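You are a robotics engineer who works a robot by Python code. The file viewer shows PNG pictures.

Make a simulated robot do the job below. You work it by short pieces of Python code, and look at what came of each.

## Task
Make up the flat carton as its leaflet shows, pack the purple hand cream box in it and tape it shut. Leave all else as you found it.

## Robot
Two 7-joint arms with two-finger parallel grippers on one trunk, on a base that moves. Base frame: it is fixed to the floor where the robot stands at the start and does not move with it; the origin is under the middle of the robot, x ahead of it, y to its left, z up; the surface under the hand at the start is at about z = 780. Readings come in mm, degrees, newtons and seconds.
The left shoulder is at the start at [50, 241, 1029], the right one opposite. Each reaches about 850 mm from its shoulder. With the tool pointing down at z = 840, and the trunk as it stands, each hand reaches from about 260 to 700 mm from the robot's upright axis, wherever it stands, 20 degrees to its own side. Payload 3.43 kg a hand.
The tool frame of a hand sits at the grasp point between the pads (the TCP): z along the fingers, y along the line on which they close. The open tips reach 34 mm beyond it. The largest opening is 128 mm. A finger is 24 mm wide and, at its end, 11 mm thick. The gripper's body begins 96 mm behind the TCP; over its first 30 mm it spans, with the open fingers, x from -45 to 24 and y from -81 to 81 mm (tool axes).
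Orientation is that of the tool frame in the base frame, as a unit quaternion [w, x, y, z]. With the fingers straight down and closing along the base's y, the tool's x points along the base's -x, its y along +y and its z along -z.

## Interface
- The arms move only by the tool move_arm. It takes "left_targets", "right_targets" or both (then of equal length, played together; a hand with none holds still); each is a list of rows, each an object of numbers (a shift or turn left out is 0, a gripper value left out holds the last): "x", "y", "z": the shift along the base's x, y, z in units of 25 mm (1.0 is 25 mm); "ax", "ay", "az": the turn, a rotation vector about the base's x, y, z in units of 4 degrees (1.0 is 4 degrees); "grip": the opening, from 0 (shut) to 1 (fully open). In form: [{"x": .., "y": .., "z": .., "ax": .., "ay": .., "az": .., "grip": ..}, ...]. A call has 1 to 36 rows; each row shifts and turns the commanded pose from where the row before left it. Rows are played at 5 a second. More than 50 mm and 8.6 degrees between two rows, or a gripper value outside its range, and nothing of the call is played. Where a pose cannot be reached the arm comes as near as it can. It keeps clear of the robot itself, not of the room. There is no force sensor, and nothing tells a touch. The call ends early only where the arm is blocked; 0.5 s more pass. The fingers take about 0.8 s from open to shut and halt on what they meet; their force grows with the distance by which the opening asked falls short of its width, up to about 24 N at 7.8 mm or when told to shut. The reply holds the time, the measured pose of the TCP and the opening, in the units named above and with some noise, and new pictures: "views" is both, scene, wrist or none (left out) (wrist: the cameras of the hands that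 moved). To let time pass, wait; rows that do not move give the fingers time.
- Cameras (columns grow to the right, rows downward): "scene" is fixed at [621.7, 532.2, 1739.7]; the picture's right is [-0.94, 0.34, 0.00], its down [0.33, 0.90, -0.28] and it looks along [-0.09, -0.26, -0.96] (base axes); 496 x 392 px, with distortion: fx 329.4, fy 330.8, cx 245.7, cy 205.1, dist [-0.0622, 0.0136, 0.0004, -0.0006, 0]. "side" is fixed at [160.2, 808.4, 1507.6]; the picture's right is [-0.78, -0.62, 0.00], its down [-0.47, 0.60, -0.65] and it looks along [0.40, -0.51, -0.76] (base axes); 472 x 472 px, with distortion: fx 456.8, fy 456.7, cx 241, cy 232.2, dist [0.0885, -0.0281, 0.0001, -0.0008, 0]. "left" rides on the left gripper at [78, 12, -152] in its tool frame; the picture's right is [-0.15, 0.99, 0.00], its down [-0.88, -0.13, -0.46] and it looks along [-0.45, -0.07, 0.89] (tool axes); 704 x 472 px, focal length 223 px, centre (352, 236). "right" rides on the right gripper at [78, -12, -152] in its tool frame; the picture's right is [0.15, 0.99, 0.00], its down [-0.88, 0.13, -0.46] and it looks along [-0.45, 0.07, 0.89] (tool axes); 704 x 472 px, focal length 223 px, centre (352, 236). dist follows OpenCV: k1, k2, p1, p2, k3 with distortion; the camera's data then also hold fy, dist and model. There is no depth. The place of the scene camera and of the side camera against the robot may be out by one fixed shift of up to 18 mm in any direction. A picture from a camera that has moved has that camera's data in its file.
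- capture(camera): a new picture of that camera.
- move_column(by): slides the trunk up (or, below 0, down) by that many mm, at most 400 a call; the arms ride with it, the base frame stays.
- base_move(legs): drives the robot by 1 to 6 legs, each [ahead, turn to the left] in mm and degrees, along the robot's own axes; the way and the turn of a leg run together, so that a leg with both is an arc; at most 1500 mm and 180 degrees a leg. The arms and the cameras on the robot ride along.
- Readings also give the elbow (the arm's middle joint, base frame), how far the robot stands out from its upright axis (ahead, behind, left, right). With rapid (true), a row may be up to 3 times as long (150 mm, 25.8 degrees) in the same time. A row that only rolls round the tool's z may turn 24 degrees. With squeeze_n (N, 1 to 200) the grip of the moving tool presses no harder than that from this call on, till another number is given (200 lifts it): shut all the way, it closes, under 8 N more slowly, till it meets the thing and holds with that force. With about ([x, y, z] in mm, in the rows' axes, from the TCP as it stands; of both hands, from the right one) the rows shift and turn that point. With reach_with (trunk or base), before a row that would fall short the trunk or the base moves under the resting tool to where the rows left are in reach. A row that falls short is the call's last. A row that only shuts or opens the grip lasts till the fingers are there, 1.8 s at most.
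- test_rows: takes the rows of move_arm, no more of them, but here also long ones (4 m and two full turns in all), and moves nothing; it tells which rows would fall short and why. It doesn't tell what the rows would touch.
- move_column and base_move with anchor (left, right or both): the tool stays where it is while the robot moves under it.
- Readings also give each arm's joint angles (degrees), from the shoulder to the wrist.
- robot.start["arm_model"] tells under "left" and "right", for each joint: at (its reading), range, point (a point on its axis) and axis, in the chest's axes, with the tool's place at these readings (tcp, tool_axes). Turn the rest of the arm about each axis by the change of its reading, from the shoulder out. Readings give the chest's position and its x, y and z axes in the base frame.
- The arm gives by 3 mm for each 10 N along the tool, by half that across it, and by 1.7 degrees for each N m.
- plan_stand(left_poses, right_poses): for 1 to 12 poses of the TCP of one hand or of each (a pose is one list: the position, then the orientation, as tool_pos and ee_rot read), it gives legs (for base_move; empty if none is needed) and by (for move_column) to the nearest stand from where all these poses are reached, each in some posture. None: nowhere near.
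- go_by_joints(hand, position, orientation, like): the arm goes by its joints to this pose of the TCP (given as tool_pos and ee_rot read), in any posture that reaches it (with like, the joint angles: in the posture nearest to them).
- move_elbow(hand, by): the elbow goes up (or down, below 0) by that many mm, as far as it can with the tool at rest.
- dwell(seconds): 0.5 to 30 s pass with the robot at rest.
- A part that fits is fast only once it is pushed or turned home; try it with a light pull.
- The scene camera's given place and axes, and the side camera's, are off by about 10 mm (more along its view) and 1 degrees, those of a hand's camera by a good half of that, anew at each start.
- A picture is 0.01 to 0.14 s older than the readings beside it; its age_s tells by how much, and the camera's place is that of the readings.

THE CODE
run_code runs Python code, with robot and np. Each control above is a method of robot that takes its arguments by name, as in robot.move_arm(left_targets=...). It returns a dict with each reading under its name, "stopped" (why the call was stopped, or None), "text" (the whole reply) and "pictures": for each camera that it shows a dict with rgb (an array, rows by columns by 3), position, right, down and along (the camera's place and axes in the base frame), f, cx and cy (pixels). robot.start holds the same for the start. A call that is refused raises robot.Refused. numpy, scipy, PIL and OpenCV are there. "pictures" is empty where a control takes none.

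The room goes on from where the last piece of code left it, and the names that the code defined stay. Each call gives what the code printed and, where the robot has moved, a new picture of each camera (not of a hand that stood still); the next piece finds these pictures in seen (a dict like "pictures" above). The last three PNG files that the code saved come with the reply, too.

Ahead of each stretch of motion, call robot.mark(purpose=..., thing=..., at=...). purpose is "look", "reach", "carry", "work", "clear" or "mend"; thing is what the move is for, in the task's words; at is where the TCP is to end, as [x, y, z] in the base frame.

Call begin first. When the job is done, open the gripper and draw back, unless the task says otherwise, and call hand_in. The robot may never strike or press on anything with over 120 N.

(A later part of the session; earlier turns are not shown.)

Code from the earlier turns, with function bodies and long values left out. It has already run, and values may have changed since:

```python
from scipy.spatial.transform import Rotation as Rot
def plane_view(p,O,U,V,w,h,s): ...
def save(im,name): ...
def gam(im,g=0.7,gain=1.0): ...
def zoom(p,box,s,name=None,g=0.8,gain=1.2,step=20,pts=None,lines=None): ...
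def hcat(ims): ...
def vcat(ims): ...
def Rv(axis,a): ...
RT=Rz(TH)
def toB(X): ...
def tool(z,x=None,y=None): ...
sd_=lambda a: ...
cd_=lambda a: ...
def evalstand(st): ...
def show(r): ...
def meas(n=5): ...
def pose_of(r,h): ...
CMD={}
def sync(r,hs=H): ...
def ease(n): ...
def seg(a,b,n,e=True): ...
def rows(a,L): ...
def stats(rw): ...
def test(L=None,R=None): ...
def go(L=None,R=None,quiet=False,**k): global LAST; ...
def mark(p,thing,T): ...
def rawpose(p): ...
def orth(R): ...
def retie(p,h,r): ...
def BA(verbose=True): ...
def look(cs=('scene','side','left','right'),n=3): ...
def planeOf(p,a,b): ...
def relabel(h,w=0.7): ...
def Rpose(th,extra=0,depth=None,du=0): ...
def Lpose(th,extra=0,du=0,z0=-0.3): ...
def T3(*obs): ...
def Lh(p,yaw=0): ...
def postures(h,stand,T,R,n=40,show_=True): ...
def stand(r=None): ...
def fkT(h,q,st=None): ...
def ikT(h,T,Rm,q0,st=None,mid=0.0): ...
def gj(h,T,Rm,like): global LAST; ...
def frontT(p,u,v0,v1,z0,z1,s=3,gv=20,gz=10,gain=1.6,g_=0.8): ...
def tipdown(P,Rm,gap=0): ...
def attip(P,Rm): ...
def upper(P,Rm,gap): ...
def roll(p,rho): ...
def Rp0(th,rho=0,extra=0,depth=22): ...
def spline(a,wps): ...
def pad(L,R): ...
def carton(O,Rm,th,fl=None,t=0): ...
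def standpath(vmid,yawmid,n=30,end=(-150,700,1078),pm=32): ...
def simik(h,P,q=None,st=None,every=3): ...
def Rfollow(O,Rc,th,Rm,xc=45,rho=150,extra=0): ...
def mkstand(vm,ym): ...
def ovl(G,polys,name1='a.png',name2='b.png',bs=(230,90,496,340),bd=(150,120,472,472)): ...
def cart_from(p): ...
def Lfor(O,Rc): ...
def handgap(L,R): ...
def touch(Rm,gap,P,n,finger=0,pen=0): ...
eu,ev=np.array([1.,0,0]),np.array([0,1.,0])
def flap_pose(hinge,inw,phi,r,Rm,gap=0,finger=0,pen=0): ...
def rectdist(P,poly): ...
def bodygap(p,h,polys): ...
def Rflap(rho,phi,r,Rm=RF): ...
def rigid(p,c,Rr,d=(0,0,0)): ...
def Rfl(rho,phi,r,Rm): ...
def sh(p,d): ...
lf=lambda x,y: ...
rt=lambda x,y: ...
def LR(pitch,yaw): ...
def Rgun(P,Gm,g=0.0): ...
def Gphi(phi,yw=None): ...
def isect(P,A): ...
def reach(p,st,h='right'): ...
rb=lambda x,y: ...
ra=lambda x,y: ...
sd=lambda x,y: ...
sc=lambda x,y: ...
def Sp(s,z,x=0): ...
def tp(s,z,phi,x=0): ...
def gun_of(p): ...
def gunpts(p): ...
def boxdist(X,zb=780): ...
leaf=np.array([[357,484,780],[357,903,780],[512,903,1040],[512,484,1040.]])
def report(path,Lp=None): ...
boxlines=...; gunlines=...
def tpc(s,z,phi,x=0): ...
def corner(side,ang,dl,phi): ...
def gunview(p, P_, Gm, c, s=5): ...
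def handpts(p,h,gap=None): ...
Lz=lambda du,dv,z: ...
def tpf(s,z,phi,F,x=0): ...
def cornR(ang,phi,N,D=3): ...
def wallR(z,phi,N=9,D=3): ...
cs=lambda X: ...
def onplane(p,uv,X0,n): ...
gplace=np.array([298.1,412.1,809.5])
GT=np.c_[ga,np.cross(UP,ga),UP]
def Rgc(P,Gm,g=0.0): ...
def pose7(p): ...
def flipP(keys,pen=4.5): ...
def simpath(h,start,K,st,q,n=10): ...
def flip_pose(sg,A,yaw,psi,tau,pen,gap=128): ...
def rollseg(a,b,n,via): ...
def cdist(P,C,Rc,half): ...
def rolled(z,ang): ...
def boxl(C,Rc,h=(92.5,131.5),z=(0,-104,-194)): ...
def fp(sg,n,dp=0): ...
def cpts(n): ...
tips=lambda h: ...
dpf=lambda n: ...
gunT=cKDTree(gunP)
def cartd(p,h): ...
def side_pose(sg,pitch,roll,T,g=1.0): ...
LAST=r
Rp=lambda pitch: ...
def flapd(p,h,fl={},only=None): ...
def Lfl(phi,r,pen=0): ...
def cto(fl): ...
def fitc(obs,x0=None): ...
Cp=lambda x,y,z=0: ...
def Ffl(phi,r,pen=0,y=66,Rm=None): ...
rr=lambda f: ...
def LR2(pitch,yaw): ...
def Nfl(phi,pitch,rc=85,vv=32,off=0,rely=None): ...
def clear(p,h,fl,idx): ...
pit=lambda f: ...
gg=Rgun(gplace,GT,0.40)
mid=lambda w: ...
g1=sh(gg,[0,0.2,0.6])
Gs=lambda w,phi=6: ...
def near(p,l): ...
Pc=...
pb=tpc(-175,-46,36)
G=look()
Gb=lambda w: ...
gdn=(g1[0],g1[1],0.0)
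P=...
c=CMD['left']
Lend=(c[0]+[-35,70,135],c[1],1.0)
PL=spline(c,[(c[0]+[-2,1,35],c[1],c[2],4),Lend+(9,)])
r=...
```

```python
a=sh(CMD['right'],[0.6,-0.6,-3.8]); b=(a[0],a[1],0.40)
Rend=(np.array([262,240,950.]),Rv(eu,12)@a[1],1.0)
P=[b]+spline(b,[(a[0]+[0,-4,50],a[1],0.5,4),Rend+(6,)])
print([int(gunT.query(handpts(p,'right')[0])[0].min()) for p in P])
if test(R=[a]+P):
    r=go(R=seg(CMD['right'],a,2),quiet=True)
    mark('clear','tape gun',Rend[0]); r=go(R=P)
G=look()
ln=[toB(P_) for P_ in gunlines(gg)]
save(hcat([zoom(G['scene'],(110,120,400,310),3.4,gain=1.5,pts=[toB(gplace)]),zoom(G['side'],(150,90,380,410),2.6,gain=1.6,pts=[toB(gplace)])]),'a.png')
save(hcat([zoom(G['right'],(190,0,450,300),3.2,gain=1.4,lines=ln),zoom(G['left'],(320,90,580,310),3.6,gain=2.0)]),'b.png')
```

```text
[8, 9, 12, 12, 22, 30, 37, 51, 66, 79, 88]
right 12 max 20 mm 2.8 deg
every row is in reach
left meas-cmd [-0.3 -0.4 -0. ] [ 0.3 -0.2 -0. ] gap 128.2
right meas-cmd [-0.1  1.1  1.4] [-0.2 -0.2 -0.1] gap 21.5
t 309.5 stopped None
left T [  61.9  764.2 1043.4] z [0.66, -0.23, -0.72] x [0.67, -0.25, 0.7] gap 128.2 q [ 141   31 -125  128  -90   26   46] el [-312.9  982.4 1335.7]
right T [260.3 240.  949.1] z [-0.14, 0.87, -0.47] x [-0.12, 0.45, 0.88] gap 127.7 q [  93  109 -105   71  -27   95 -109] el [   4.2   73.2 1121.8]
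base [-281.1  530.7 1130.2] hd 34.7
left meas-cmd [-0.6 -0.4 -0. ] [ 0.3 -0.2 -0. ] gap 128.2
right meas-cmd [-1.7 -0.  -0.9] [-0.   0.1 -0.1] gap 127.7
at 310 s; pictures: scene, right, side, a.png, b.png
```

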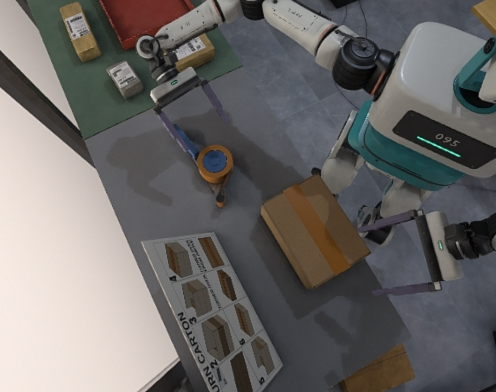

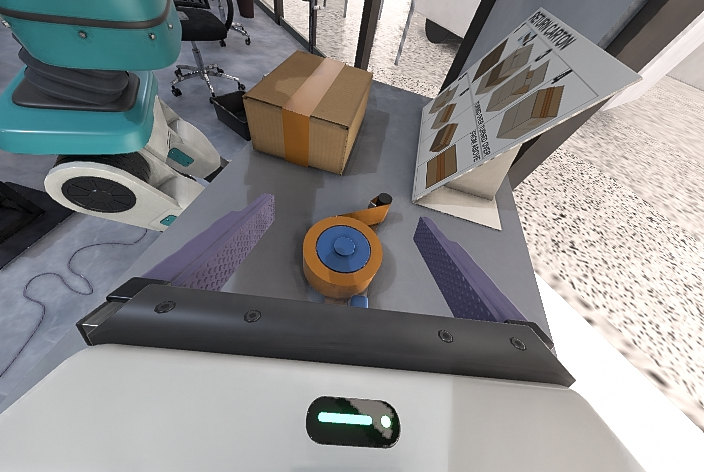

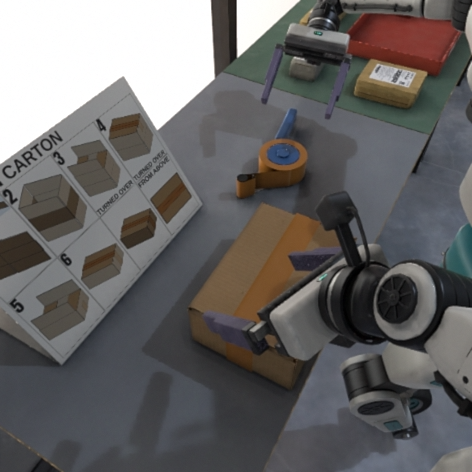

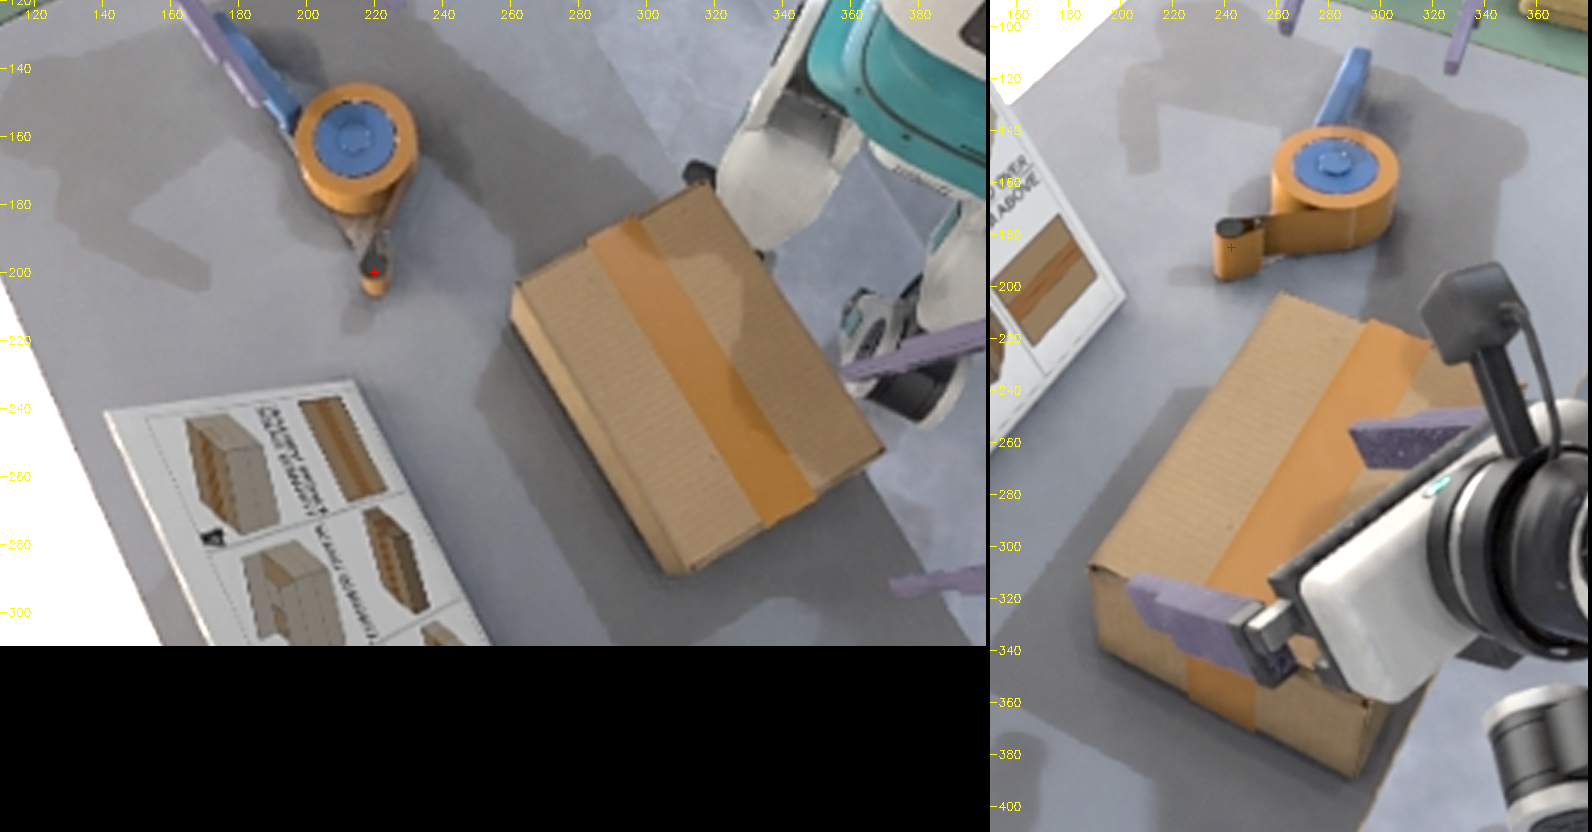

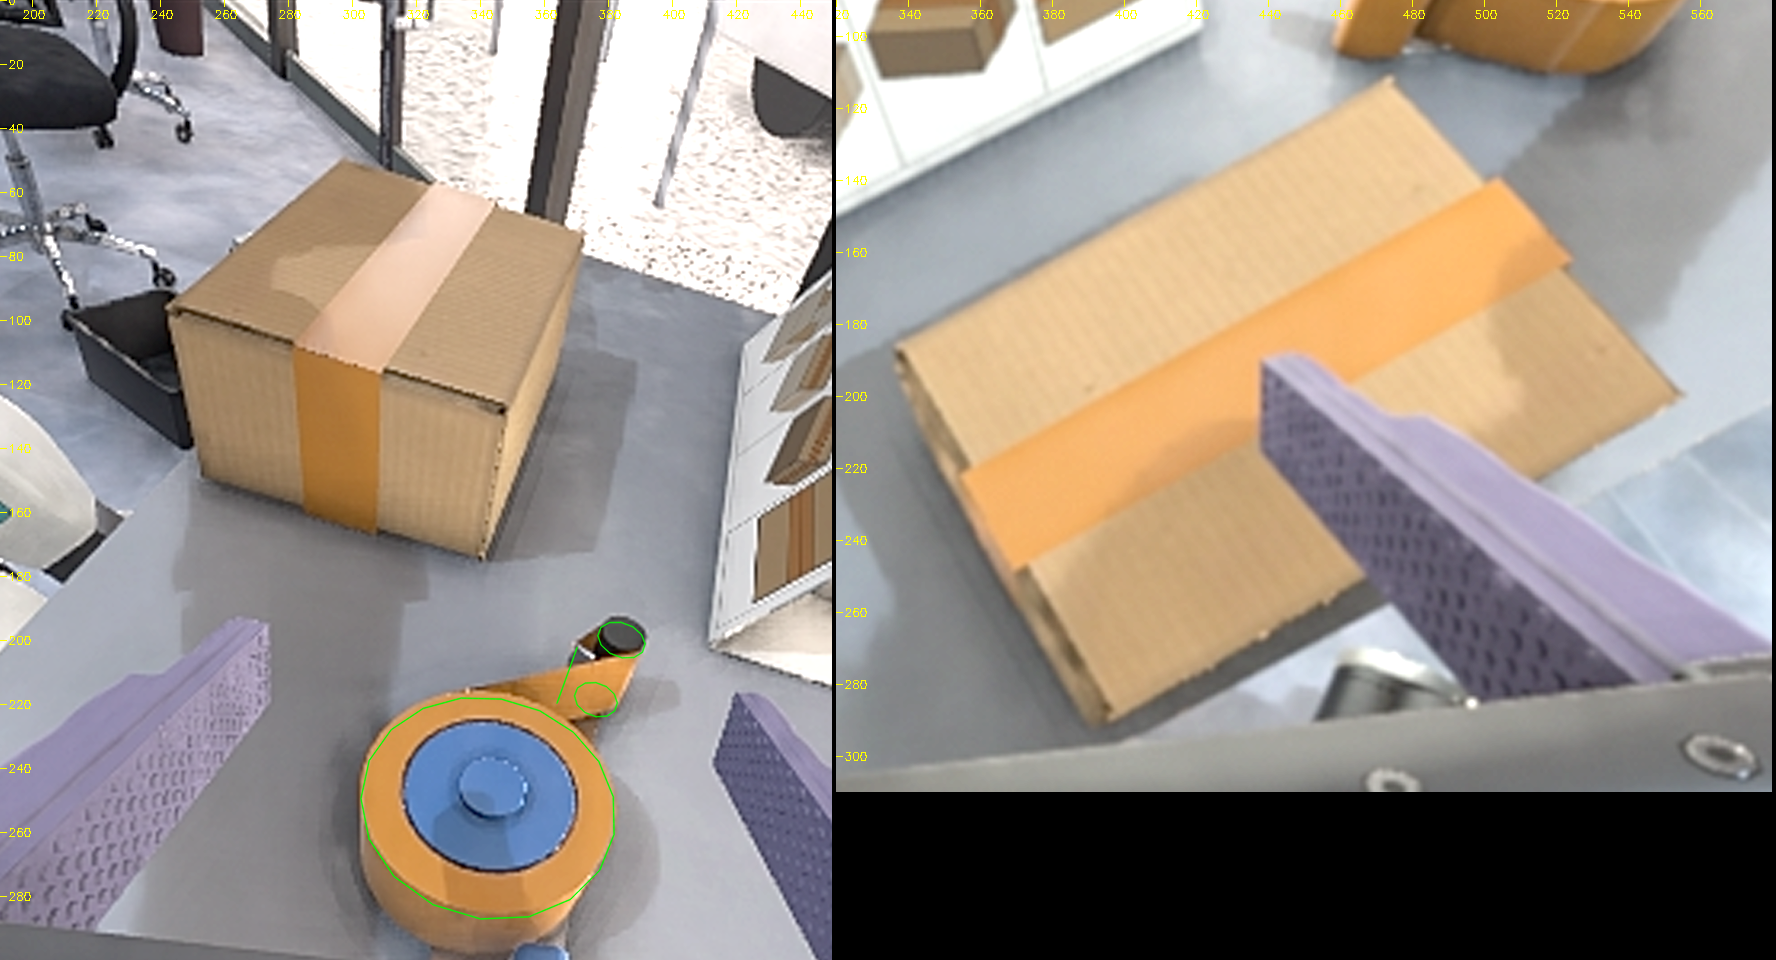

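```python
r=robot.dwell(seconds=4); LAST=r
G=look()
s0=robot.start['pictures']
save(vcat([hcat([gam(s0['scene']['rgb'],0.8,1.4),gam(G['scene']['rgb'],0.8,1.4)]),hcat([gam(s0['side']['rgb'],0.8,1.4),gam(G['side']['rgb'],0.8,1.4)])]),'a.png')
o=leaf[2]; ex=-ev; ey=(leaf[1]-leaf[2]); Ly=np.linalg.norm(ey); ey=ey/Ly
im=plane_view(G['side'],toB(o),RT@ex,RT@ey,419,Ly,2.4)
save(hcat([gam(im,0.8,1.5),zoom(G['right'],(230,40,390,190),4.8,gain=1.4)]),'b.png')
```

```text
at 314 s; pictures: scene, side, a.png, b.png
```

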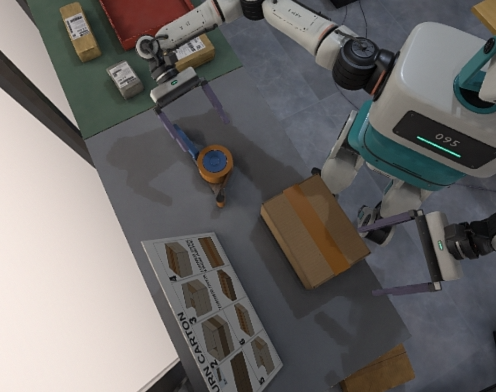

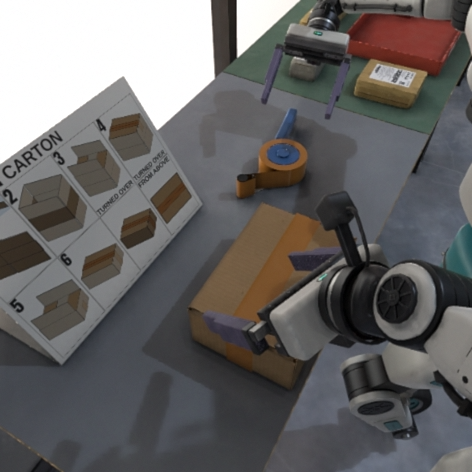

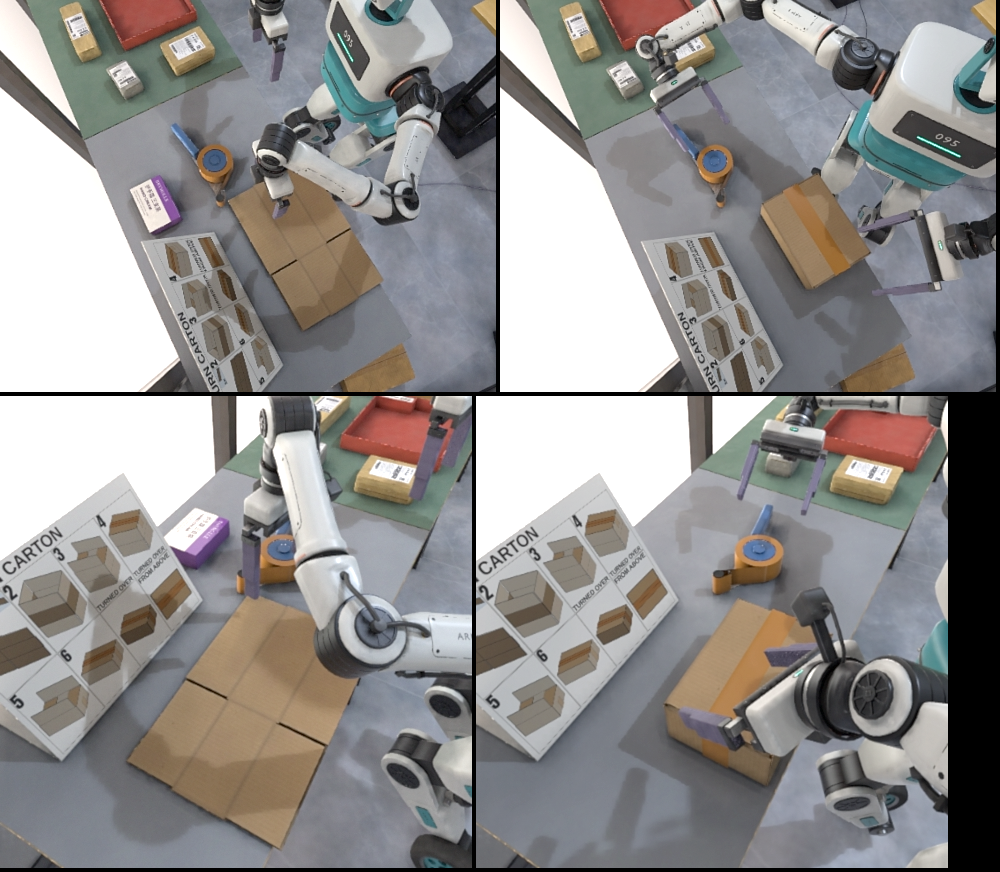

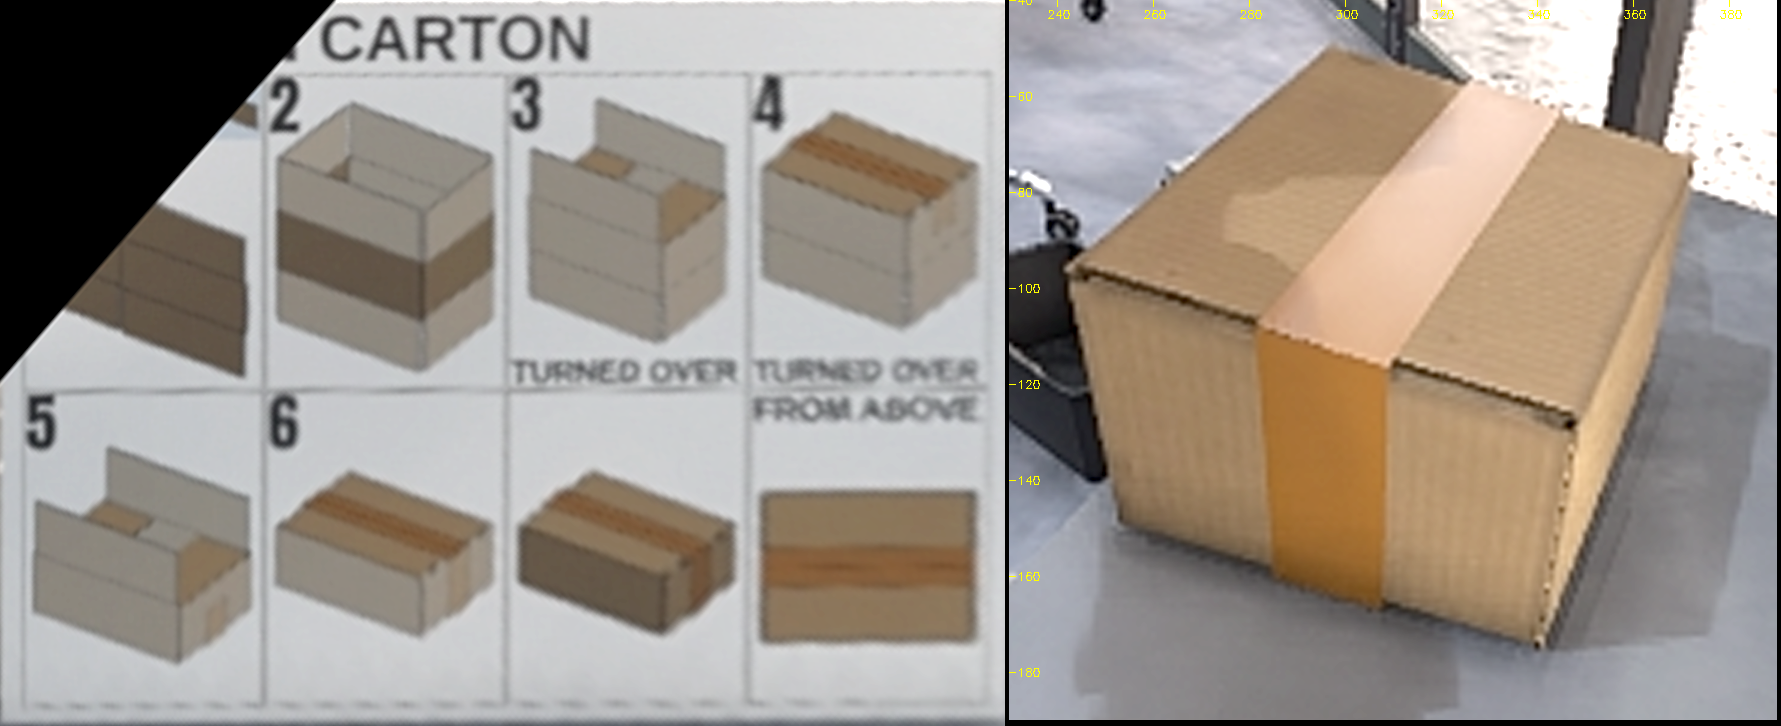

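Request:
hand_in()

```text
Handed in.
```

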